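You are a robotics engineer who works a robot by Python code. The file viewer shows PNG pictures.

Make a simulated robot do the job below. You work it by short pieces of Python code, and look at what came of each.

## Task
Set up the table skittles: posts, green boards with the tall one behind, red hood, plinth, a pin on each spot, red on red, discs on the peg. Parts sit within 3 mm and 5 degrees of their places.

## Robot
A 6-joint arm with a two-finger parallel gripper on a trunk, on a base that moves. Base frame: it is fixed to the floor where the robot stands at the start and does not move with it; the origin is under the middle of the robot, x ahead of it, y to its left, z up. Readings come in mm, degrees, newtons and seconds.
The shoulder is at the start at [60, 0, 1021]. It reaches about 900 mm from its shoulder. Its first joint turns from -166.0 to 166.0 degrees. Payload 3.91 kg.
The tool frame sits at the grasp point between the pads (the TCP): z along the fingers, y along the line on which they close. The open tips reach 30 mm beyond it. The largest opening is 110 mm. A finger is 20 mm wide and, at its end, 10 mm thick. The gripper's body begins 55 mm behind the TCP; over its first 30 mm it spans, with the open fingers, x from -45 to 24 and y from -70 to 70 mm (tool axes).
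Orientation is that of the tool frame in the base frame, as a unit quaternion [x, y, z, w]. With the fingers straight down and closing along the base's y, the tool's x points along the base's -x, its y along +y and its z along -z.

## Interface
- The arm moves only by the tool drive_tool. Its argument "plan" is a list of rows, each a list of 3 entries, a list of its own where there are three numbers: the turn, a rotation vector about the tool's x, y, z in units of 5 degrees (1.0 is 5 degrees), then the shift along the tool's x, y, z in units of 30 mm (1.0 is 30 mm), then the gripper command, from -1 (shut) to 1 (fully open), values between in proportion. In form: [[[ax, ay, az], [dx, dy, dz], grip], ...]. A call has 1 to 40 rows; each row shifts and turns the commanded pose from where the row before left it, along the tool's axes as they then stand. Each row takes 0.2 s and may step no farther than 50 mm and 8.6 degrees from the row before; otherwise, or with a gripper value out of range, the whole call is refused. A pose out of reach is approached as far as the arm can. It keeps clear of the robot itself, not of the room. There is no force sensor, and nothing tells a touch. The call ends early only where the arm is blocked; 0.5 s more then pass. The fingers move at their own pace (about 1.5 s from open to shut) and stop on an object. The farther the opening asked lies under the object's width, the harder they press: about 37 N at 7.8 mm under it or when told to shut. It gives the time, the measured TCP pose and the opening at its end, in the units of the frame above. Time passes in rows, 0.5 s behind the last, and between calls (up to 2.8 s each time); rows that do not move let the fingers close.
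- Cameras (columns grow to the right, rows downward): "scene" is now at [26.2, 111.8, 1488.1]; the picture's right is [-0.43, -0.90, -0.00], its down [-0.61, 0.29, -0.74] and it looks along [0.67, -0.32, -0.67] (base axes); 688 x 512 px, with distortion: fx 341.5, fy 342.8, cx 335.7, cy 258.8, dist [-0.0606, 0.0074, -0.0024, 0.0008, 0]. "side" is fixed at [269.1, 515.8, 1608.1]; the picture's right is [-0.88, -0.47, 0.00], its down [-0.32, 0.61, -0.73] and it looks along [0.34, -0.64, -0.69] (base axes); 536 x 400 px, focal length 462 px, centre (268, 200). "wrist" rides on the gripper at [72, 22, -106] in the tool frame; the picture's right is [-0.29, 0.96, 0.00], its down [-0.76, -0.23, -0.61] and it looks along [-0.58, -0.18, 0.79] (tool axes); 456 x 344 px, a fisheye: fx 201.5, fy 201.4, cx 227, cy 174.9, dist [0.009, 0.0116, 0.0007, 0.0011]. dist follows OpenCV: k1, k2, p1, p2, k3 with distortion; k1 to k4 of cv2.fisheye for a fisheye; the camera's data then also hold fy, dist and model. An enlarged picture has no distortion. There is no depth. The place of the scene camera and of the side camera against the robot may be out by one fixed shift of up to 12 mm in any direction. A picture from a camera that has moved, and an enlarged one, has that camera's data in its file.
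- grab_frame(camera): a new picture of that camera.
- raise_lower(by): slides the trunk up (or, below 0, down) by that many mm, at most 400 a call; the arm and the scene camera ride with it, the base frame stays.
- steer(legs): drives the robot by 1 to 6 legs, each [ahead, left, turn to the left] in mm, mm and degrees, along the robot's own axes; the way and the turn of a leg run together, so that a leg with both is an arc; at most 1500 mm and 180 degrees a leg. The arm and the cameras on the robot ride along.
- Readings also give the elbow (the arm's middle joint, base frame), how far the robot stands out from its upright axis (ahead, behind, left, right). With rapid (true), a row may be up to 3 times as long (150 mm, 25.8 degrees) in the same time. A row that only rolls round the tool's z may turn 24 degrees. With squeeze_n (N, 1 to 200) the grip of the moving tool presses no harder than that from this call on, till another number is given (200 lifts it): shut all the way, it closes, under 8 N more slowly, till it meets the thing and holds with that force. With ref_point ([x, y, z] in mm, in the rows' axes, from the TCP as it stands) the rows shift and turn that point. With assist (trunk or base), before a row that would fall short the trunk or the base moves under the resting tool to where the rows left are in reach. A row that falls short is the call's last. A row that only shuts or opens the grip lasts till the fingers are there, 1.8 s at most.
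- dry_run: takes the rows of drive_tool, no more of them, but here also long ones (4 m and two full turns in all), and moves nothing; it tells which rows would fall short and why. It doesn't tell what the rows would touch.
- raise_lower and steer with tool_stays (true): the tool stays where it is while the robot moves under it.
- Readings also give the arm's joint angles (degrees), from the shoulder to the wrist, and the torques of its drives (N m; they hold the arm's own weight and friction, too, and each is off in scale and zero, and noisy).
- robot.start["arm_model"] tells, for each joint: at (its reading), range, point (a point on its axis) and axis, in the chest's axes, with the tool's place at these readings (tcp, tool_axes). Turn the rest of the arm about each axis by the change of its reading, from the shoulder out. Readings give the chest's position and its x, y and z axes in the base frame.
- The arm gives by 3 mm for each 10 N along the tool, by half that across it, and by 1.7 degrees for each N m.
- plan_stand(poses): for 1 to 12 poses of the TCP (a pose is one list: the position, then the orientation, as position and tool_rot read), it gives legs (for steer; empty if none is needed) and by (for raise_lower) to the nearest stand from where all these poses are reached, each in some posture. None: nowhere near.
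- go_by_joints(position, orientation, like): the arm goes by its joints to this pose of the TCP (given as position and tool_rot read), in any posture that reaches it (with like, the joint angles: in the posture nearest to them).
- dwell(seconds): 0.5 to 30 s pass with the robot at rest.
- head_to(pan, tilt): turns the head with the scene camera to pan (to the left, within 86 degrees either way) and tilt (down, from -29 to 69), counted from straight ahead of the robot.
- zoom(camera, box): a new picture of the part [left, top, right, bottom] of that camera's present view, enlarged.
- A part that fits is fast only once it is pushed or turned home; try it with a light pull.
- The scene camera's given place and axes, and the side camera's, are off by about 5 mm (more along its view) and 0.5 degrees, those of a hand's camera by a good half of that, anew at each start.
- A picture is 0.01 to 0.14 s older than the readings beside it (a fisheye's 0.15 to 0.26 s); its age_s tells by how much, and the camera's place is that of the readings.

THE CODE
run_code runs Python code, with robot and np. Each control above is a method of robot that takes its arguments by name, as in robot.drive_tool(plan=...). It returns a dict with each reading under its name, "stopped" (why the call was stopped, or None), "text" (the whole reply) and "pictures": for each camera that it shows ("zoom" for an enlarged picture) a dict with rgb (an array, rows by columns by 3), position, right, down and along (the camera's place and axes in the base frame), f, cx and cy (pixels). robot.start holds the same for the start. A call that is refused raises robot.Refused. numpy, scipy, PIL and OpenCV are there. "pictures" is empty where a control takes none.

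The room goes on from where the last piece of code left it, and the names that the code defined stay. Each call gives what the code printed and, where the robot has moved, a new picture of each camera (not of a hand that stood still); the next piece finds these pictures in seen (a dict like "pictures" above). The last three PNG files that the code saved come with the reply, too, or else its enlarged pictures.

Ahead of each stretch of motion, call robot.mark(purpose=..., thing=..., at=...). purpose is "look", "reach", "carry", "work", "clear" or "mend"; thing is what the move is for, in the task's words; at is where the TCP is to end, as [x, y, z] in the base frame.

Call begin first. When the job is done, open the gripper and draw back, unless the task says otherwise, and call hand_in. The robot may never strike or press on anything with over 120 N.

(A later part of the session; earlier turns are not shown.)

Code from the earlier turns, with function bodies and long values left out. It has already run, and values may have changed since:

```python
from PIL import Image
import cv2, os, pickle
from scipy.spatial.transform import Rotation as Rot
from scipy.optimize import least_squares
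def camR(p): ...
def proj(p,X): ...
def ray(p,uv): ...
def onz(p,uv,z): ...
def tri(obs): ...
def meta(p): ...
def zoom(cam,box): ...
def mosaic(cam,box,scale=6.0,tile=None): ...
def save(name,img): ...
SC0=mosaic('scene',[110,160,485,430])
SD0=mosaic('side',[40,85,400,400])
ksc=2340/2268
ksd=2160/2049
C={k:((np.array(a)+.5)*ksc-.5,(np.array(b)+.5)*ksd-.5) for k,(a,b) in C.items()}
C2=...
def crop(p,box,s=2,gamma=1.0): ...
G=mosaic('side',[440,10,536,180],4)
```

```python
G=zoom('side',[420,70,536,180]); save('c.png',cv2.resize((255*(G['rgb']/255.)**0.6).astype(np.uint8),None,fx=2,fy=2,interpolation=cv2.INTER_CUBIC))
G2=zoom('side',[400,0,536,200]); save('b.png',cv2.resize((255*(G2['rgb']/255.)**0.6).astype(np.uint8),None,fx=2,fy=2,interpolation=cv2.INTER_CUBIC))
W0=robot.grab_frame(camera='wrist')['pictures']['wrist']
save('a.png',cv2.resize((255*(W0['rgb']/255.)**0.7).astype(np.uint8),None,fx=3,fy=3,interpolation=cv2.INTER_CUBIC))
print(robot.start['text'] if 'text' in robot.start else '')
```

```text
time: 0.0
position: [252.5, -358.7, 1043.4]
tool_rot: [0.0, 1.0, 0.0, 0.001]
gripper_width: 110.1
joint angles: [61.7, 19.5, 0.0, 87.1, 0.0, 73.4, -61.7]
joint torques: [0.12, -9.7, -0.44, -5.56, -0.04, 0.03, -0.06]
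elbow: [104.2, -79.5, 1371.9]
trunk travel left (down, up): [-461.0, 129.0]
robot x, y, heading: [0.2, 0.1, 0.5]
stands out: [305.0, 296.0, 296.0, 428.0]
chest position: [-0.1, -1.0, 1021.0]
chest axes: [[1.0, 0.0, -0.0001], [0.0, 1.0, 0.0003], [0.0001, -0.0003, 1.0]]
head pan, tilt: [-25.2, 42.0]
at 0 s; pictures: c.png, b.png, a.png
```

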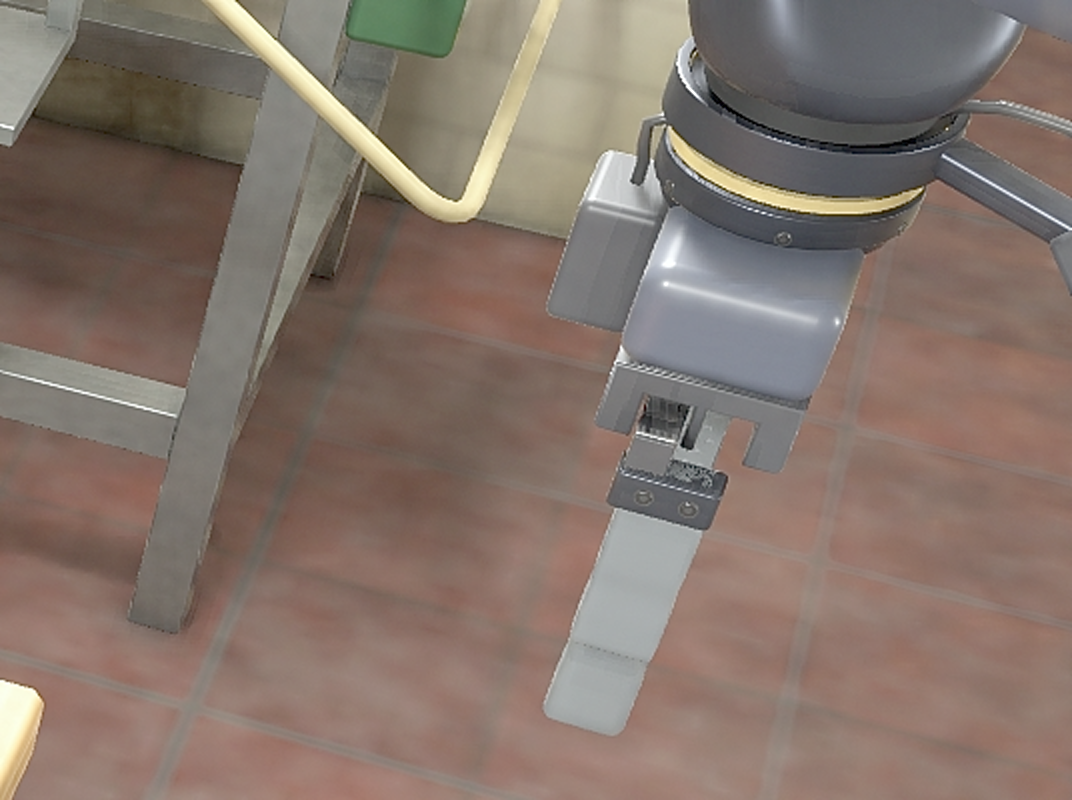

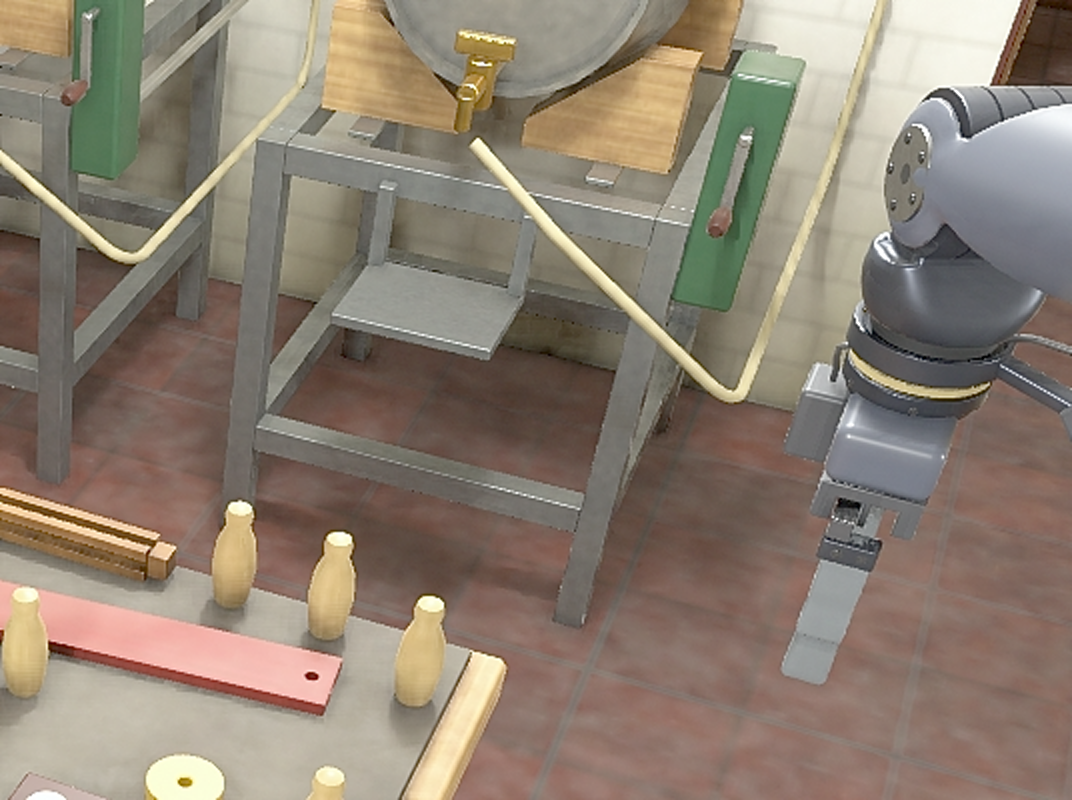

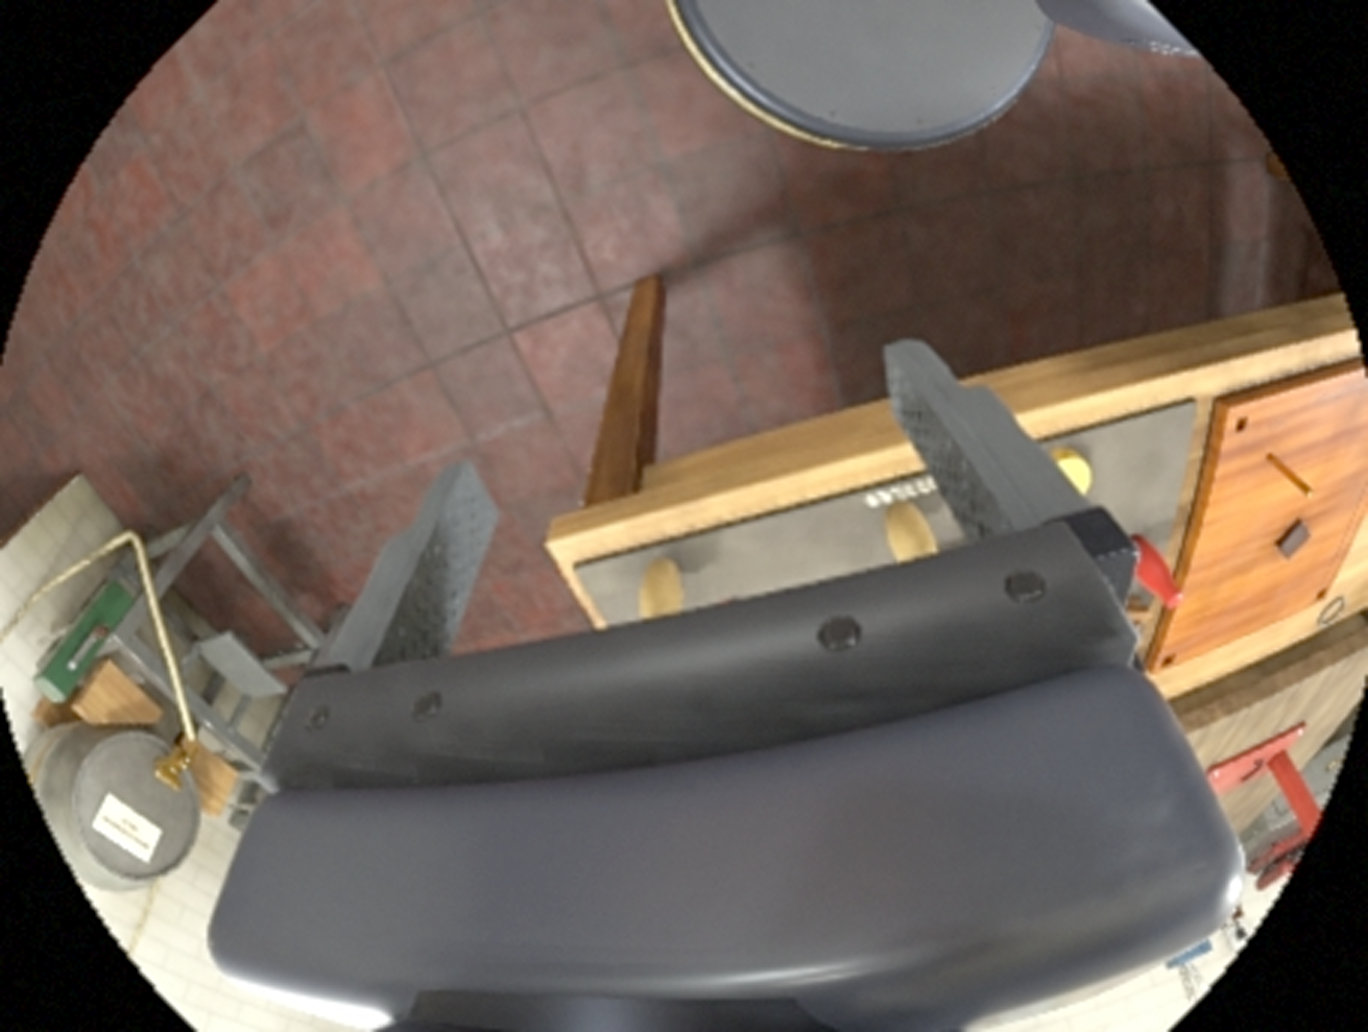

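```python
def adj(p,d):
    q=dict(p); R=Rot.from_rotvec(np.radians(d[3:6])).as_matrix()@camR(p)
    q['position']=np.array(p['position'])+d[:3]; q['right'],q['down'],q['along']=R.T; return q
# subpixel spot centres
def blob(p,uv,r=45):
    x,y=[int(round(v)) for v in uv]; im=p['rgb'][y-r:y+r+1,x-r:x+r+1].astype(float)
    g=im[...,0]; c=np.median(g[r-5:r+6,r-5:r+6]); bg=np.percentile(g,20)
    m=(g>(c+bg)/2).astype(np.uint8); n,l=cv2.connectedComponents(m); m=l==l[r,r]
    ys,xs=np.nonzero(m); return np.array([xs.mean()+x-r,ys.mean()+y-r])
for k in C:
    if k[0]=='s' and k[1].isdigit(): C[k]=(blob(SC0,C[k][0]),blob(SD0,C[k][1]))
keys=list(C)
groups=[[k for k in keys if k[0]=='s' and k[1].isdigit()],[k for k in keys if k[:2] in('BR','BL','FR') or k in('bBR','bBL','bFR')],[k for k in keys if k.startswith('pin')],['d1','d2','d3'],['b1L','b1R','b2L','b2R'],['tallL','tallR'],['hoodF','hoodN']]
X0=np.array([tri([(SC0,C[k][0]),(SD0,C[k][1])])[0] for k in keys])
def res(v):
    a=adj(SC0,v[:6]); b=adj(SD0,v[6:12]); X=v[12:].reshape(-1,3)
    r=[(proj(a,X)-np.array([C[k][0] for k in keys])).ravel(),(proj(b,X)-np.array([C[k][1] for k in keys])).ravel(),
       v[:3]/7,v[3:6]/0.4,v[6:9]/7,v[9:12]/0.4]
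    for g in groups:
        z=X[[keys.index(k) for k in g],2]; r.append((z-z.mean())/0.1)
    return np.concatenate(r)
s=least_squares(res,np.r_[np.zeros(12),X0.ravel()],loss='soft_l1')
print(s.x[:12],np.sqrt(np.mean(s.fun**2)))
SC=adj(SC0,s.x[:6]); SD=adj(SD0,s.x[6:12]); P=dict(zip(keys,s.x[12:].reshape(-1,3)))
for k in keys: print(k,P[k])
def ortho(p,z,xr,yr,s=2):
    xs=np.arange(xr[1],xr[0],-1/s); ys=np.arange(yr[1],yr[0],-1/s)
    Y,X=np.meshgrid(ys,xs); uv=proj(p,np.c_[X.ravel(),Y.ravel(),np.full(X.size,z)]).astype(np.float32)
    return cv2.remap(p['rgb'],uv[:,0].reshape(X.shape),uv[:,1].reshape(X.shape),cv2.INTER_CUBIC)
```

```text
[-0.42  0.71 -1.48  0.11  0.35 -0.17  0.42 -0.71  1.48  0.24  0.02  0.2 ] 0.6101094173002857
s00 [ 628.84 -119.37  832.62]
s01 [ 630.24 -165.7   832.62]
s02 [ 631.64 -212.07  832.62]
s10 [ 582.38 -120.77  832.62]
s11 [ 583.81 -167.17  832.62]
s12 [ 585.24 -213.49  832.62]
s20 [ 536.02 -122.23  832.62]
s21 [ 537.42 -168.58  832.62]
s22 [ 538.78 -214.9   832.62]
hoodF [ 809.54 -382.87  819.72]
hoodN [ 539.35 -419.34  819.72]
d1 [ 729.45 -270.5   825.33]
d2 [ 568.93 -279.34  825.33]
d3 [ 475.   -129.36  825.34]
peg [507.94 110.78 880.96]
BRa [795.87  80.54 822.04]
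BRb [796.11  60.85 822.06]
BRc [777.62  60.11 822.06]
BRd [777.13  79.7  822.04]
BLa [787.54 352.66 822.06]
BLb [787.82 333.23 822.05]
BLc [768.51 332.54 822.05]
BLd [767.84 351.92 822.04]
FRa [469.89  66.75 822.05]
FRb [470.42  52.51 822.05]
FRc [457.31  52.02 822.06]
FRd [456.74  65.96 822.06]
bBR [805.75  50.62 822.05]
bBL [797.1  363.51 822.05]
bFR [444.03  38.41 822.04]
dia_a [661.36 202.07 829.37]
dia_b [633.97 173.41 830.63]
dia_c [605.51 199.42 829.52]
dia_d [631.09 228.67 832.06]
matBL [931.84  28.54 806.84]
pinR [576.91 -34.12 887.04]
pin1 [870.97 -58.89 887.05]
pin2 [ 870.86 -407.4   887.05]
pin3 [ 890.13 -466.88  887.05]
pin4 [ 708.45 -329.53  887.06]
pin5 [ 624.69 -483.37  887.05]
pin6 [ 552.18 -481.91  887.05]
pin7 [ 476.   -442.83  887.05]
pin8 [ 474.07 -260.1   887.05]
tallL [ 913.06 -150.58  948.03]
tallR [ 922.32 -406.33  948.03]
b2L [826.94  17.75 867.88]
b2R [ 836.92 -288.13  867.88]
b1L [765.99  16.09 867.88]
b1R [ 776.17 -290.08  867.88]
p00 [651.16 -95.75 830.25]
p02 [ 655.85 -235.91  829.98]
p22 [ 515.81 -238.34  831.5 ]
p20 [ 511.56 -100.02  831.35]
at 0 s; pictures: none, as the robot has not moved
```

```python
for b in ([390,115,456,200],[170,150,240,215],[280,125,400,200]):
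    p=zoom('wrist',b); print(meta(p),p['rgb'].shape)
```

```text
{'position': array([ 180.4, -337.3, 1149.8]), 'right': array([ 0.29,  0.96, -0.  ]), 'down': array([ 0.76, -0.23,  0.61]), 'along': array([ 0.58, -0.18, -0.79]), 'f': 193.0, 'cx': 41.9, 'cy': 413.7, 'age_s': 0.251} (456, 456, 3)
{'position': array([ 180.4, -337.3, 1149.8]), 'right': array([ 0.29,  0.96, -0.  ]), 'down': array([ 0.76, -0.23,  0.61]), 'along': array([ 0.58, -0.18, -0.79]), 'f': 1267.7, 'cx': 372.8, 'cy': 177.7, 'age_s': 0.251} (456, 456, 3)
{'position': array([ 180.4, -337.3, 1149.8]), 'right': array([ 0.29,  0.96, -0.  ]), 'down': array([ 0.76, -0.23,  0.61]), 'along': array([ 0.58, -0.18, -0.79]), 'f': 509.8, 'cx': -137.4, 'cy': 271.2, 'age_s': 0.251} (456, 456, 3)
at 0 s; pictures: 068_zoom.png, 069_zoom.png, 070_zoom.png
```

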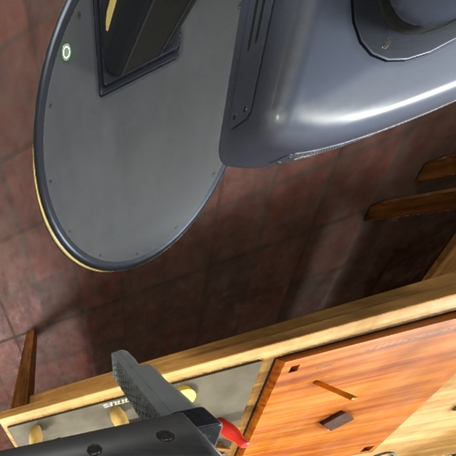

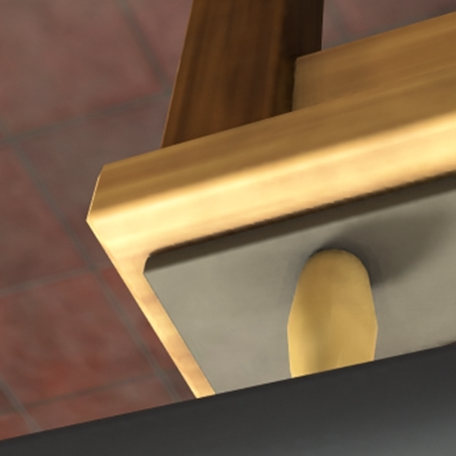

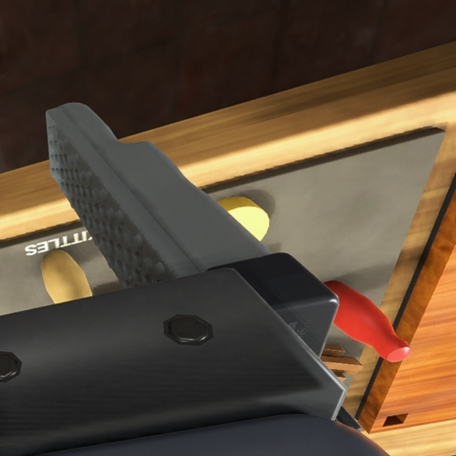

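```python
w1=zoom('wrist',[390,115,456,200]); w2=zoom('wrist',[170,150,240,215]); w3=zoom('wrist',[280,125,400,200]); w4=zoom('wrist',[385,125,425,165])
print(meta(w4))
save('a.png',crop(w1,[250,330,456,456],5)['rgb']); save('b.png',crop(w3,[300,100,456,456],3)['rgb']); save('c.png',cv2.resize(w4['rgb'],None,fx=2,fy=2))
```

```text
{'position': array([ 180.4, -337.3, 1149.8]), 'right': array([ 0.29,  0.96, -0.  ]), 'down': array([ 0.76, -0.23,  0.61]), 'along': array([ 0.58, -0.18, -0.79]), 'f': 912.1, 'cx': -896.8, 'cy': 426.5, 'age_s': 0.251}
at 0 s; pictures: a.png, b.png, c.png
```

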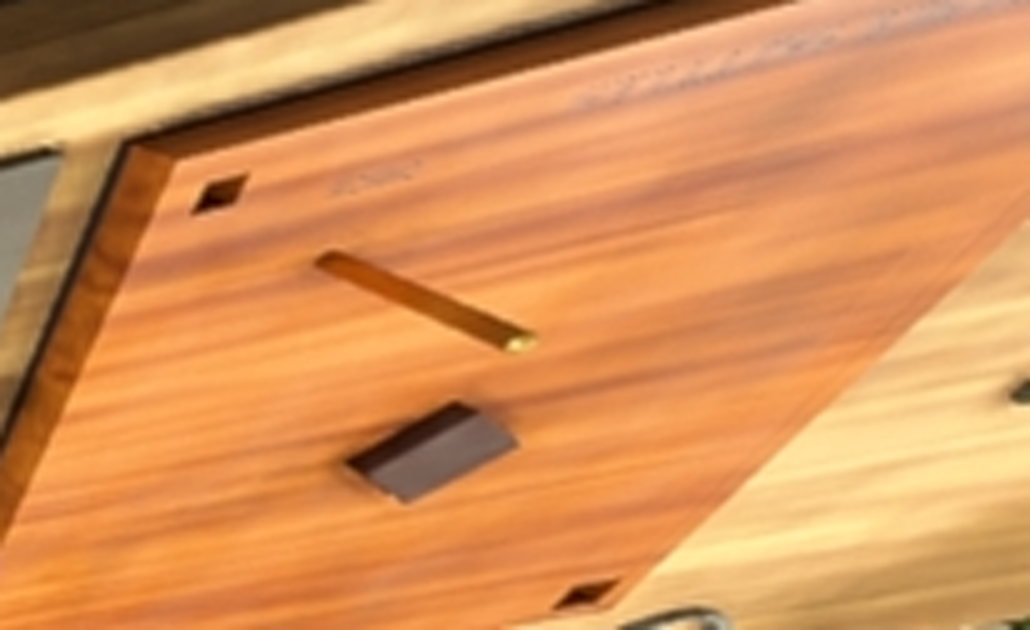

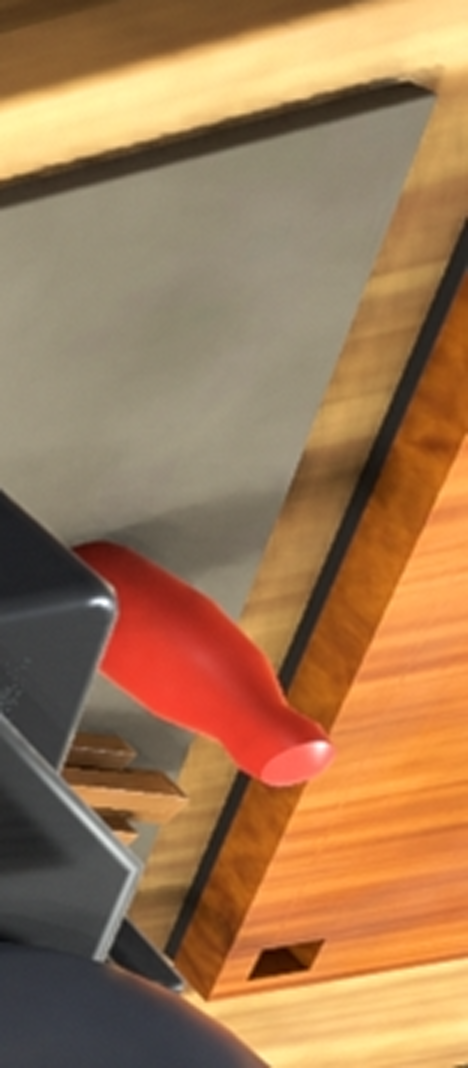

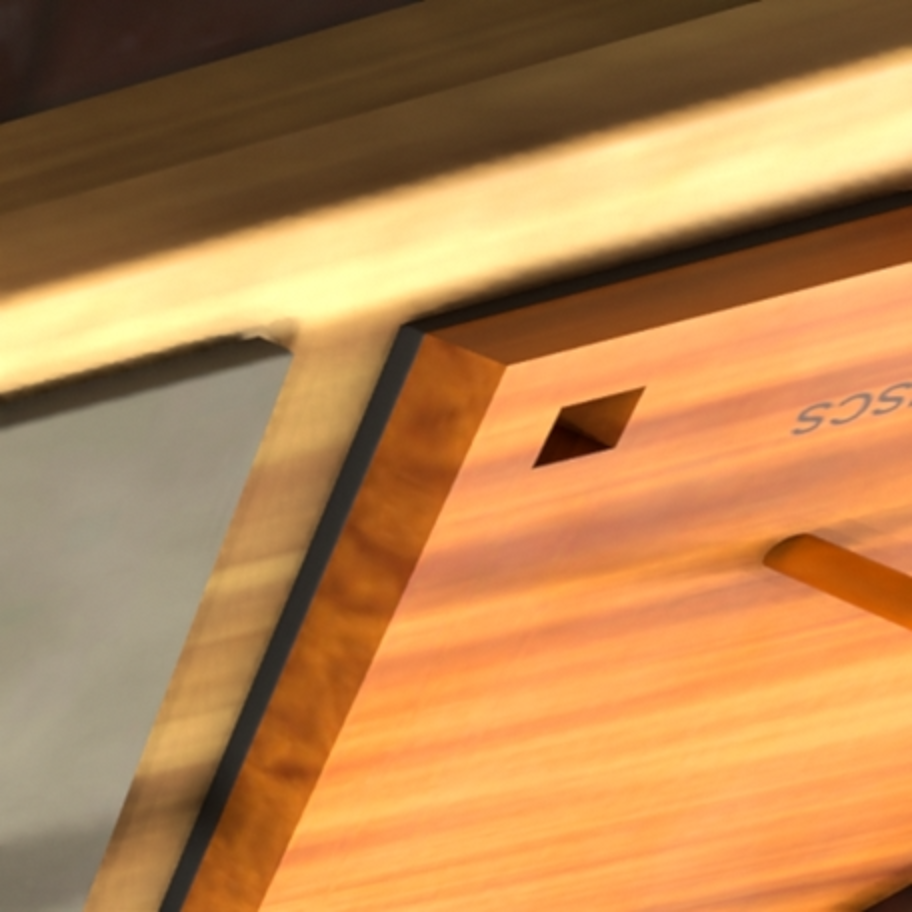

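```python
def adjc(p,d):
    q=dict(p); R0=camR(p); R=R0@Rot.from_rotvec(np.radians(d[3:6])).as_matrix()
    q['position']=np.array(p['position'])+R0@d[:3]; q['right'],q['down'],q['along']=R.T; return q
OBS=[]  # (cam, pic meta, name, uv, sigma_px)
def ob(cam,p,name,uv,sig=1.0): OBS.append((cam,meta(p),name,np.array(uv,float),sig))
C['matFR']=((np.array((2171,711))+.5)*ksc-.5,(np.array((1968,443))+.5)*ksd-.5)
C['matFL']=((np.array((1150,1161))+.5)*ksc-.5,(np.array((1556,1277))+.5)*ksd-.5)
for k,(a,b) in C.items():
    sg=0.4 if (k[0]=='s' and k[1].isdigit()) else (2.5 if k[:3] in('mat','p00','p02','p20','p22','dia') else 1.2)
    ob('scene',SC0,k,a,sg); ob('side',SD0,k,b,sg)
a=crop(w1,[250,330,456,456],5); b=crop(w3,[300,100,456,456],3); c=crop(w4,[0,0,456,456],2)
ob('wrist',a,'peg',(519,342),3); ob('wrist',a,'bBL',(608,607),4)
ob('wrist',b,'pinR',(297,762),2); ob('wrist',b,'bBR',(209,998),2); ob('wrist',b,'matFL',(434,95),3)
for n,uv in dict(BRa=(310,968),BRb=(248,980),BRc=(262,948),BRd=(325,939)).items(): ob('wrist',b,n,uv,2)
for n,uv in dict(FRa=(615,447),FRb=(532,468),FRc=(562,407),FRd=(646,386),bFR=(505,365)).items(): ob('wrist',c,n,uv,2)
ob('wrist',w2,'matFR',(143,271),2.5)
groups.append(['matBL','matFL','matFR'])
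PRI={'scene':np.array([7,7,8,.4,.4,.4]),'side':np.array([7,7,8,.4,.4,.4]),'wrist':np.array([2,2,3,.25,.25,.25])}
CAL={k:np.zeros(6) for k in PRI}
def BA(verbose=True):
    global CAL,P
    names=sorted({o[2] for o in OBS}); idx={n:i for i,n in enumerate(names)}; cams=list(PRI)
    X0=np.array([P[n] if n in P else tri([(adjc(o[1],CAL[o[0]]),o[3]) for o in OBS if o[2]==n])[0] for n in names])
    pics={}
    for o in OBS: pics.setdefault((o[0],tuple(o[1]['position']),tuple(o[1]['along']),o[1]['f'],o[1]['cx'],o[1]['cy']),[]).append(o)
    nc=6*len(cams)
    def res(v):
        X=v[nc:].reshape(-1,3); r=[]
        for key,os_ in pics.items():
            i=cams.index(key[0]); q=adjc(os_[0][1],v[6*i:6*i+6])
            r.append(((proj(q,X[[idx[o[2]] for o in os_]])-np.array([o[3] for o in os_]))/np.array([o[4] for o in os_])[:,None]).ravel())
        for i,cn in enumerate(cams): r.append(v[6*i:6*i+6]/PRI[cn])
        for g in groups:
            z=X[[idx[k] for k in g],2]; r.append((z-z.mean())/0.1)
        return np.concatenate(r)
    s=least_squares(res,np.r_[np.concatenate([CAL[c] for c in cams]),X0.ravel()],loss='soft_l1',f_scale=2)
    CAL={c:s.x[6*i:6*i+6] for i,c in enumerate(cams)}; P.update(dict(zip(names,s.x[nc:].reshape(-1,3))))
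    cov=np.linalg.pinv(s.jac.T@s.jac); sd=np.sqrt(np.diag(cov))
    if verbose:
        print('rms',np.sqrt(np.mean(s.fun**2)))
        for i,c in enumerate(cams): print(c,CAL[c],'+-',sd[6*i:6*i+6])
    return {n:sd[nc+3*i:nc+3*i+3] for n,i in idx.items()}
sd=BA()
for k in ['s11','s00','s22','hoodF','hoodN','BRa','BRb','BRc','BLa','BLb','FRa','FRb','matBL','matFL','matFR','pinR','tallL','tallR','b1L','b1R','peg','d1']: print(k,P[k],sd[k])
SC=adjc(SC0,CAL['scene']); SD=adjc(SD0,CAL['side'])
```

```text
rms 0.5126021387068868
scene [-3.79  5.2   0.74 -0.43  0.27  0.1 ] +- [3.34 2.52 3.93 0.1  0.18 0.14]
side [ 0.61  4.02  1.94 -0.17 -0.12 -0.04] +- [4.45 3.62 6.11 0.13 0.17 0.14]
wrist [-0.39  0.64 -0.72 -0.38  0.24  0.12] +- [1.97 1.93 2.79 0.12 0.17 0.17]
s11 [ 579.32 -163.21  831.83] [4.15 2.67 4.01]
s00 [ 624.16 -115.67  831.83] [4.44 2.82 4.01]
s22 [ 534.49 -210.69  831.83] [3.87 2.58 4.01]
hoodF [ 803.68 -378.39  818.85] [5.94 3.51 4.24]
hoodN [ 534.87 -414.47  818.85] [4.07 3.22 4.24]
BRa [790.13  83.12 821.6 ] [5.69 3.83 4.08]
BRb [790.5   63.66 821.63] [5.69 3.74 4.08]
BRc [771.96  62.87 821.61] [5.55 3.7  4.08]
BLa [782.11 353.72 821.62] [5.8  5.38 4.08]
BLb [782.38 334.39 821.61] [5.79 5.25 4.08]
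FRa [466.45  69.77 821.59] [3.51 3.33 4.08]
FRb [466.77  55.83 821.63] [3.5  3.26 4.08]
matBL [924.53  31.53 807.22] [6.82 3.94 4.21]
matFL [435.67  15.38 807.23] [3.35 3.07 4.2 ]
matFR [ 452.73 -505.52  807.22] [3.69 3.43 4.21]
pinR [572.53 -30.72 885.76] [4.05 2.96 3.69]
tallL [ 906.78 -147.03  946.59] [6.47 3.36 3.47]
tallR [ 915.83 -401.7   946.58] [6.63 3.69 3.47]
b1L [760.62  19.01 866.92] [5.41 3.49 3.84]
b1R [ 770.49 -285.78  866.92] [5.52 3.09 3.84]
peg [504.03 113.76 880.24] [3.73 3.59 3.76]
d1 [ 724.07 -266.3   824.54] [5.24 3.02 4.12]
at 0 s; pictures: none, as the robot has not moved
```

```python
def grid(img,xr,yr,s,step=50):
    img=img.copy()
    for x in range(int(np.ceil(xr[0]/step))*step,int(xr[1]),step):
        r=int((xr[1]-x)*s); cv2.line(img,(0,r),(img.shape[1],r),(0,255,255),1); cv2.putText(img,str(x),(2,r-2),0,0.45,(255,255,255),1)
    for y in range(int(np.ceil(yr[0]/step))*step,int(yr[1]),step):
        c=int((yr[1]-y)*s); cv2.line(img,(c,0),(c,img.shape[0]),(0,255,255),1); cv2.putText(img,str(y),(c+2,12),0,0.45,(255,255,255),1)
    return img
xr,yr=(420,960),(-540,60)
save('a.png',grid(ortho(SD,807+27,xr,yr,2),xr,yr,2)); save('b.png',grid(ortho(SC,807+27,xr,yr,2),xr,yr,2))
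```

```text
at 0 s; pictures: a.png, b.png
```

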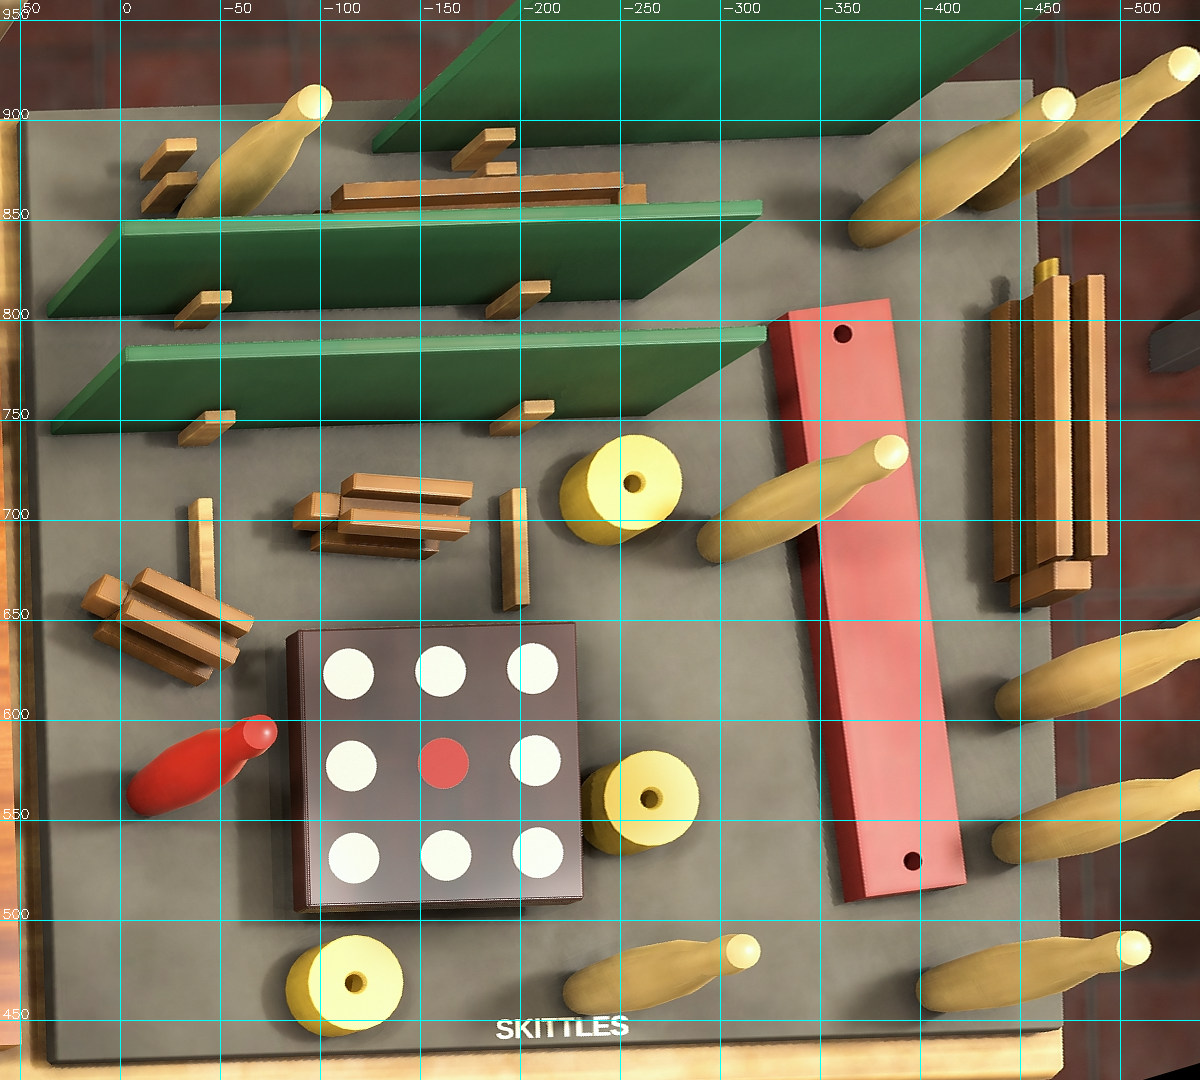

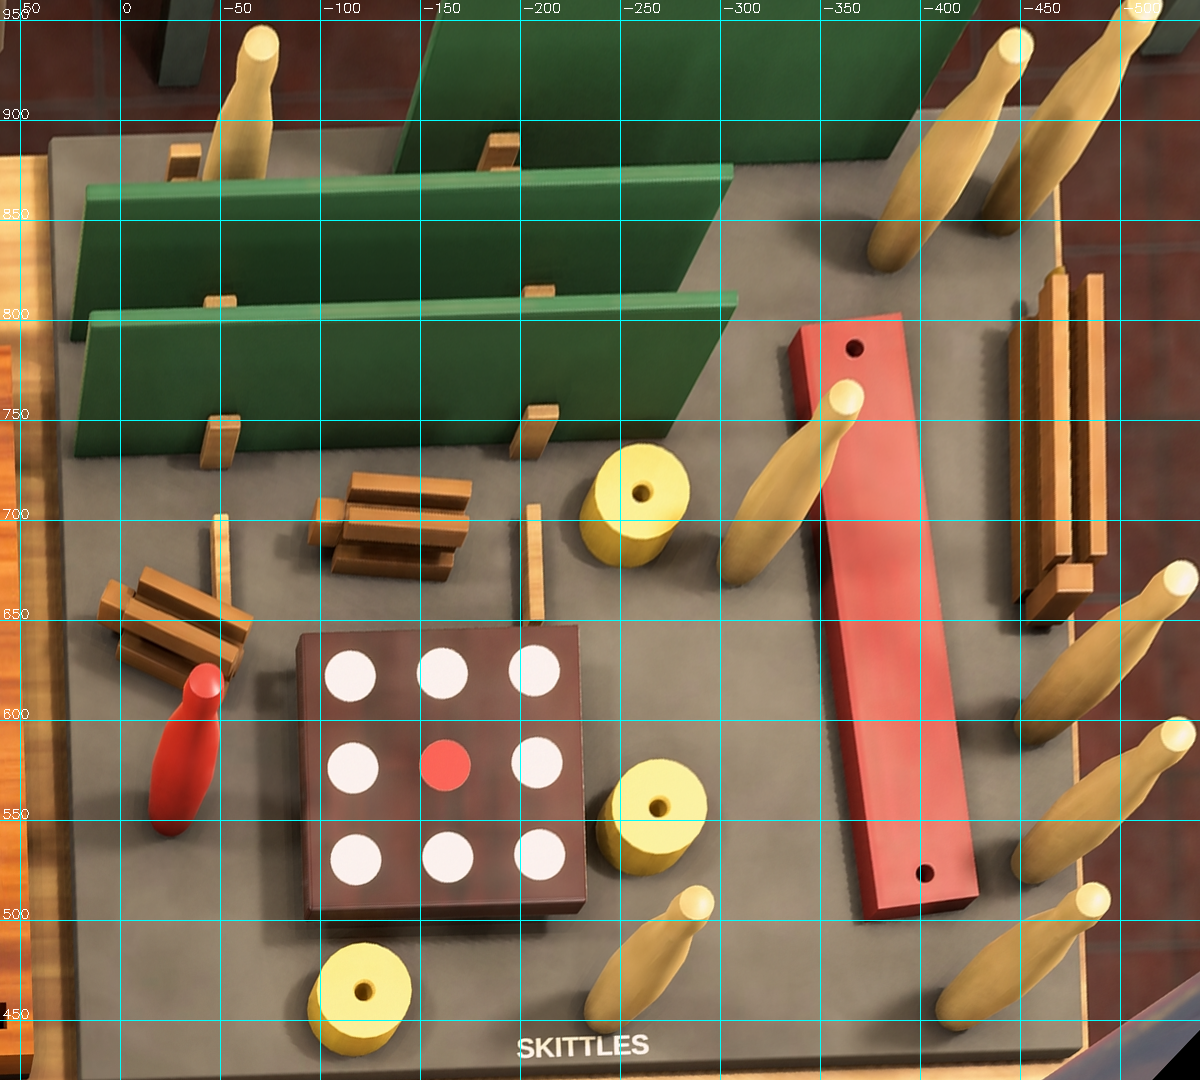

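```python
def pose_of(r): return np.array(r['position'],float),Rot.from_quat(r['tool_rot']).as_matrix()
p0,R0=pose_of(robot.start)
def to_tool(p,pos,R):
    q=dict(p); q['position']=R.T@(np.array(p['position'])-pos)
    for k in('right','down','along'): q[k]=R.T@np.array(p[k])
    return q
def plane_view(p,o,ex,ey,ur,vr,s):
    U,V=np.meshgrid(np.arange(ur[0],ur[1],1/s),np.arange(vr[0],vr[1],1/s))
    X=np.array(o)+U.ravel()[:,None]*np.array(ex)+V.ravel()[:,None]*np.array(ey)
    uv=proj(p,X).astype(np.float32)
    return cv2.remap(p['rgb'],uv[:,0].reshape(U.shape),uv[:,1].reshape(U.shape),cv2.INTER_CUBIC)
def pgrid(img,ur,vr,s,step=10,col=(0,255,255)):
    img=img.copy(); ov=img.copy()
    for u in range(int(np.ceil(ur[0]/step))*step,int(ur[1]),step):
        c=int(round((u-ur[0])*s)); cv2.line(ov,(c,0),(c,img.shape[0]),col,1); cv2.putText(img,str(u),(c+2,12),0,0.4,(255,255,255),1); cv2.putText(ov,str(u),(c+2,12),0,0.4,(255,255,255),1)
    for v in range(int(np.ceil(vr[0]/step))*step,int(vr[1]),step):
        r=int(round((v-vr[0])*s)); cv2.line(ov,(0,r),(img.shape[1],r),col,1); cv2.putText(img,str(v),(2,r-2),0,0.4,(255,255,255),1); cv2.putText(ov,str(v),(2,r-2),0,0.4,(255,255,255),1)
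    return cv2.addWeighted(img,0.6,ov,0.4,0)
def gam(im,g): return (255*(im/255.)**g).astype(np.uint8)
wa=zoom('wrist',[285,105,385,205]); wb=zoom('wrist',[85,145,185,245])
ta=to_tool(adjc(wa,CAL['wrist']),p0,R0); tb=to_tool(adjc(wb,CAL['wrist']),p0,R0)
print(meta(to_tool(wa,p0,R0)))
A=pgrid(gam(plane_view(ta,[10,0,0],[0,1,0],[0,0,1],(35,90),(-50,40),9),.7),(35,90),(-50,40),9)
B=pgrid(gam(plane_view(tb,[10,0,0],[0,1,0],[0,0,1],(-90,-35),(-50,40),9),.7),(-90,-35),(-50,40),9)
save('a.png',np.hstack([B,A]))
save('b.png',np.hstack([cv2.resize(gam(x['rgb'],.7),None,fx=1.5,fy=1.5) for x in (wb,wa)]))
G=zoom('side',[447,90,536,180]); tg=to_tool(adjc(G,CAL['side']),p0,R0)
save('c.png',pgrid(gam(plane_view(tg,[0,70,0],[1,0,0],[0,0,1],(-70,70),(-150,50),5),.6),(-70,70),(-150,50),5))
```

```text
{'position': array([  71.89,   21.4 , -106.54]), 'right': array([-0.29,  0.96,  0.  ]), 'down': array([-0.76, -0.23, -0.61]), 'along': array([-0.58, -0.18,  0.8 ]), 'f': 618.8, 'cx': -183.8, 'cy': 310.9, 'age_s': 0.251}
at 0 s; pictures: a.png, b.png, c.png
```

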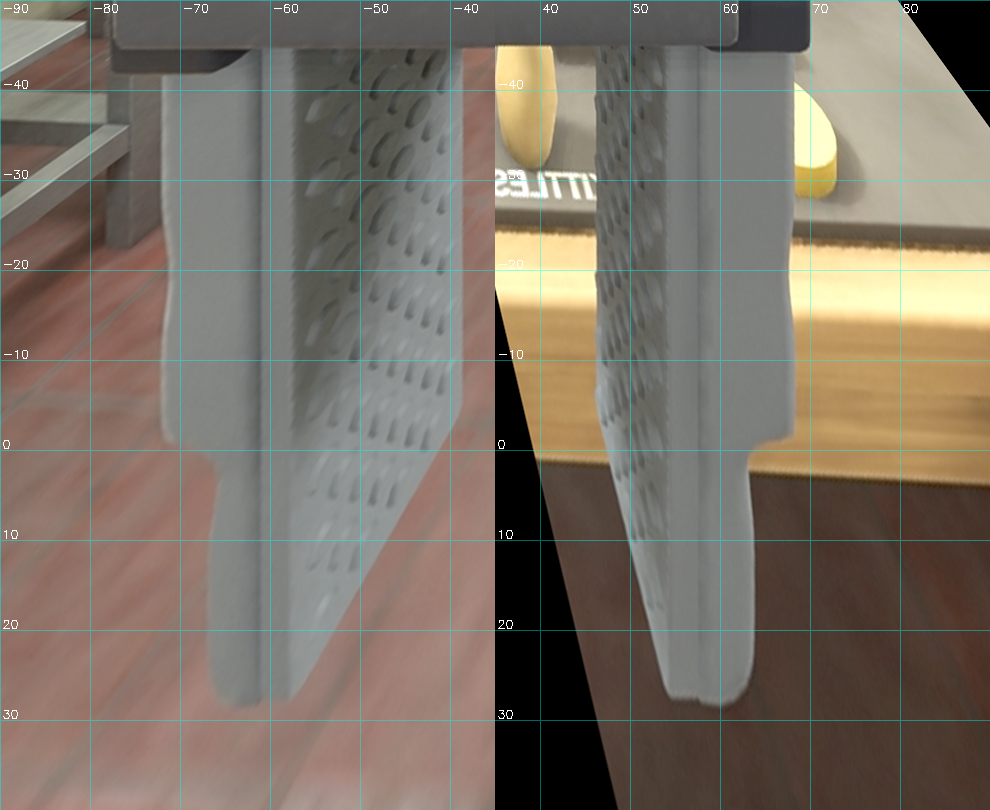

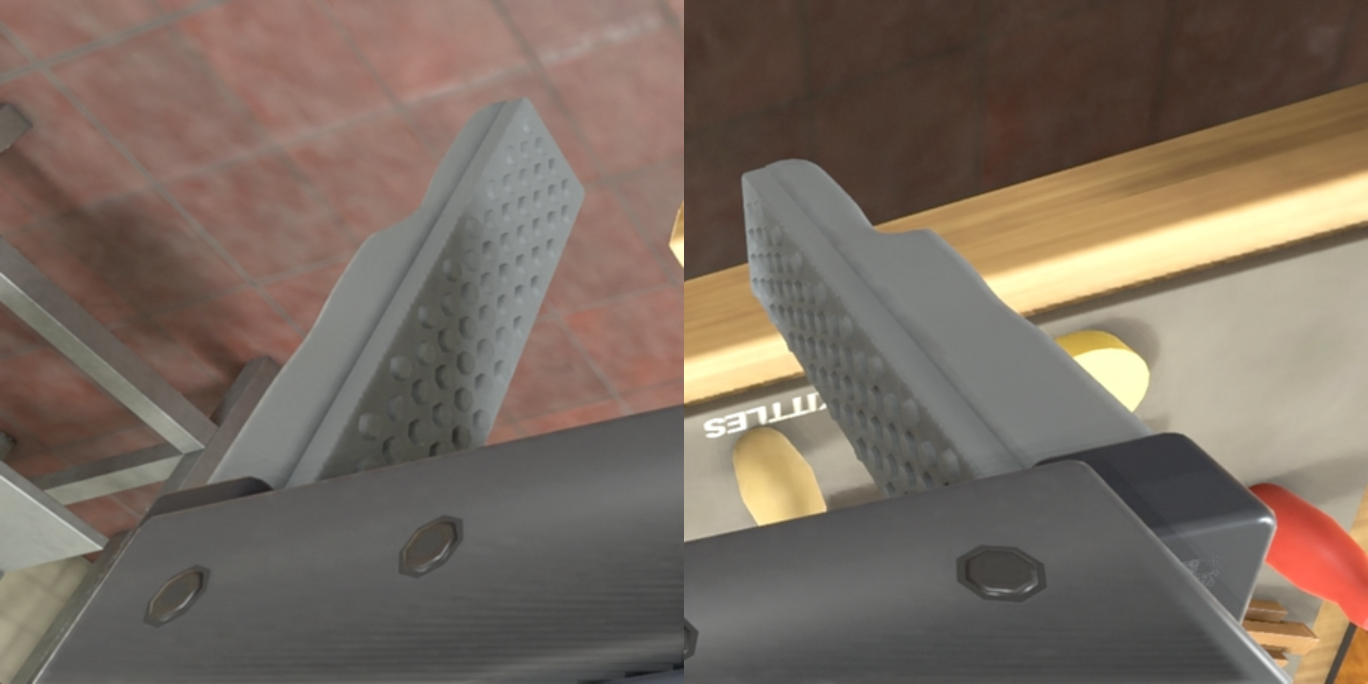

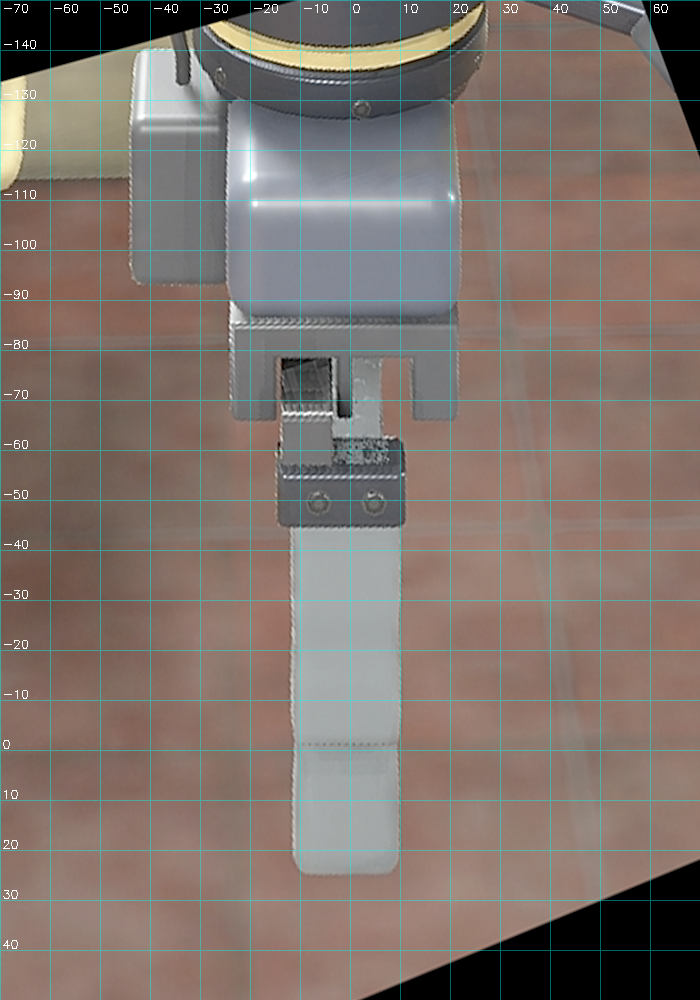

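```python
from scipy.ndimage import map_coordinates, gaussian_filter
def T_(p=(0,0,0),R=None):
    T=np.eye(4); T[:3,3]=p
    if R is not None: T[:3,:3]=R
    return T
def Rz(a): return Rot.from_euler('z',a,degrees=True).as_matrix()
def Rx(a): return Rot.from_euler('x',a,degrees=True).as_matrix()
def Ry(a): return Rot.from_euler('y',a,degrees=True).as_matrix()
def ap(T,X): return np.asarray(X,float)@T[:3,:3].T+T[:3,3]
def box(lo,hi,T=None):
    lo=np.array(lo,float); hi=np.array(hi,float); return ((np.eye(4) if T is None else T)@T_((lo+hi)/2),np.abs(hi-lo)/2)
def box_edges(b):
    T,h=b; E=[]
    for ax in range(3):
        o=[i for i in range(3) if i!=ax]
        for s1 in(-1,1):
            for s2 in(-1,1):
                a=np.zeros(3); a[o[0]]=s1*h[o[0]]; a[o[1]]=s2*h[o[1]]; c=a.copy(); a[ax]=-h[ax]; c[ax]=h[ax]
                E.append((ap(T,a),ap(T,c)))
    return E
def hidden(o,X,boxes,shr=0.15):
    hid=np.zeros(len(X),bool)
    for T,h in boxes:
        ol=(o-T[:3,3])@T[:3,:3]; Xl=(X-T[:3,3])@T[:3,:3]; d=Xl-ol; d=np.where(np.abs(d)<1e-9,1e-9,d); hh=h-shr
        t1=(-hh-ol)/d; t2=(hh-ol)/d; tn=np.minimum(t1,t2).max(1); tf=np.maximum(t1,t2).min(1)
        hid|=(tn<tf)&(tn<1)&(tf>0)
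    return hid
def samp(E,ns):
    X=[];D=[]
    for (a,b),n in zip(E,ns):
        t=(np.arange(n)+1)/(n+1); X.append(a+(b-a)*t[:,None]); D.append(np.tile((b-a)/np.linalg.norm(b-a),(n,1)))
    return np.vstack(X),np.vstack(D)
def smooth(p,sg=0.8):
    if '_s' not in p or p.get('_id')!=id(p['rgb']):
        p['_s']=cv2.GaussianBlur(np.sqrt(p['rgb'].astype(np.float32)/255)*255,(0,0),sg); p['_id']=id(p['rgb'])
    return p['_s']
def fit_edges(model,v0,pics,prior,occ=(),rng=(6,4,3,2),step=2.0,thr=2.5,verbose=True):
    """model(v)->(edges,boxes); rng: search range in mm-ish px per round"""
    v=np.array(v0,float); v0=v.copy(); prior=np.array(prior,float)
    E,B=model(v); ns=[max(2,int(np.linalg.norm(a-b)/step)) for a,b in E]
    for R_ in rng:
        E,B=model(v); X,D=samp(E,ns); M=[]
        for p in pics:
            im=smooth(p); H,W=im.shape[:2]; o=np.array(p['position'])
            uv=proj(p,X); t=proj(p,X+D*0.5)-uv; tl=np.linalg.norm(t,axis=1); t/=np.maximum(tl,1e-9)[:,None]; n=np.c_[-t[:,1],t[:,0]]
            ok=~hidden(o,X,list(B)+list(occ))&(uv[:,0]>R_+3)&(uv[:,0]<W-R_-4)&(uv[:,1]>R_+3)&(uv[:,1]<H-R_-4)&((X-o)@np.array(p['along'])>5)
            i=np.nonzero(ok)[0]
            if len(i)==0: M.append(None); continue
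            s=np.arange(-R_-1,R_+1.01,0.5); prof=0
            for k in(-1.5,0,1.5):
                q=uv[i,None,:]+s[None,:,None]*n[i,None,:]+k*t[i,None,:]
                prof=prof+cv2.remap(im,q[...,0].astype(np.float32),q[...,1].astype(np.float32),cv2.INTER_LINEAR)/3
            g=np.linalg.norm(prof[:,2:]-prof[:,:-2],axis=2); sg=s[1:-1]
            gw=g*np.exp(-0.5*(sg/(R_*0.9))**2); pk=np.zeros_like(g,bool); pk[:,1:-1]=(g[:,1:-1]>=g[:,2:])&(g[:,1:-1]>=g[:,:-2])
            j=np.argmax(gw*pk,1); r=np.arange(len(i)); good=pk[r,j]&(g[r,j]>thr); j=np.clip(j,1,len(sg)-2)
            a_,b_,c_=g[r,j-1],g[r,j],g[r,j+1]; off=sg[j]+0.25*(a_-c_)/np.minimum(a_-2*b_+c_,-1e-6)
            w=np.minimum(1,b_/12)**.5
            M.append((i[good],(uv[i]+off[:,None]*n[i])[good],n[i][good],w[good]))
        def res(x):
            X,_=samp(model(x)[0],ns); r=[(x-v0)/prior]
            for p,m in zip(pics,M):
                if m is not None and len(m[0]): r.append(((proj(p,X[m[0]])-m[1])*m[2]).sum(1)*m[3]*p.get('w',1))
            return np.concatenate(r)
        s=least_squares(res,v,loss='soft_l1' if R_>3 else 'cauchy',f_scale=0.7,x_scale=np.minimum(prior,1),max_nfev=15); v=s.x
    sdv=np.sqrt(np.diag(np.linalg.pinv(s.jac.T@s.jac)))
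    if verbose: print('fit n',[0 if m is None else len(m[0]) for m in M],'med|r|',np.round(np.median(np.abs(s.fun[len(v):])),2),'\n v',v,'\n sd',sdv)
    return v
def overlay(p,EB,occ=(),size=600,margin=25,g=0.7,col=(0,255,255)):
    E,B=EB; X,_=samp(E,[max(2,int(np.linalg.norm(a-b)/0.8)) for a,b in E]); o=np.array(p['position']); uv=proj(p,X); H,W=p['rgb'].shape[:2]
    ins=(uv[:,0]>0)&(uv[:,0]<W)&(uv[:,1]>0)&(uv[:,1]<H)&((X-o)@np.array(p['along'])>5)
    if not ins.any(): return np.zeros((size,10,3),np.uint8)
    lo=np.maximum(uv[ins].min(0)-margin,0); hi=np.minimum(uv[ins].max(0)+margin,[W,H]); s=size/max(hi-lo)
    q=crop(p,[lo[0],lo[1],hi[0],hi[1]],s,g); im=q['rgb'].copy()
    for u in proj(q,X[ins&~hidden(o,X,list(B)+list(occ))]):
        x,y=int(round(u[0])),int(round(u[1]))
        if 0<=x<im.shape[1] and 0<=y<im.shape[0]: im[y,x]=col
    return im
def hcat(ims):
    h=max(i.shape[0] for i in ims); return np.hstack([np.pad(i,((0,h-i.shape[0]),(0,4),(0,0))) for i in ims])
def vcat(ims):
    w=max(i.shape[1] for i in ims); return np.vstack([np.pad(i,((0,4),(0,w-i.shape[1]),(0,0))) for i in ims])
# post frame: origin at shoulder centre, +z to the top end
def post_model(T,W,g,L,t,tl,core):
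    B=[]
    for sx in(-1,1):
        for sy in(-1,1): B.append(box([sx*g/2,sy*g/2,0],[sx*W/2,sy*W/2,L],T))
    B.append(box([-t/2,-t/2,-tl],[t/2,t/2,0],T))
    E=[e for b in B for e in box_edges(b)]
    B.append(box([-core/2,-core/2,0],[core/2,core/2,L],T))
    return E,B
def lying(x,y,z,yaw): # top end points along yaw; post x axis points down
    return T_((x,y,z),Rz(yaw)@Ry(90))
ZM=807.2
mS=lambda v: post_model(lying(*v[:4]),*v[4:9],12)
vB=fit_edges(mS,[710,-114,ZM+13.3,-94,26.5,9,60,12.5,15],[SC,SD],[5,5,3,5,2,2,3,2,2],rng=(10,8,6,4,3,2))
vA=fit_edges(mS,[664,-7.5,ZM+13.3,-116,26.5,9,60,12.5,15],[SC,SD],[5,5,3,5,2,2,3,2,2],rng=(10,8,6,4,3,2))
vC=fit_edges(mS,[681,-477,ZM+13.3,0.3,26.5,9,140,18,15],[SC,SD],[5,5,3,5,2,2,3,2,2],rng=(10,8,6,4,3,2))
save('a.png',vcat([hcat([overlay(p,mS(v)) for p in(SC,SD)]) for v in(vB,vA,vC)]))
```

```text
fit n [327, 334] med|r| 0.26 
 v [ 710.33 -114.86  822.41  -94.21   25.43    9.49   59.49   11.9    14.89] 
 sd [0.1  0.1  0.12 0.08 0.06 0.1  0.14 0.12 0.13]
fit n [315, 334] med|r| 0.25 
 v [ 664.5    -6.96  822.72 -115.18   25.37    9.31   59.66   11.97   14.87] 
 sd [0.09 0.11 0.15 0.08 0.06 0.1  0.1  0.12 0.11]
fit n [619, 617] med|r| 0.14 
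 v [ 681.66 -479.65  822.31    0.76   25.32    9.31  140.2    17.75   14.56] 
 sd [0.18 0.13 0.12 0.03 0.04 0.06 0.19 0.14 0.17]
at 0 s; pictures: a.png
```

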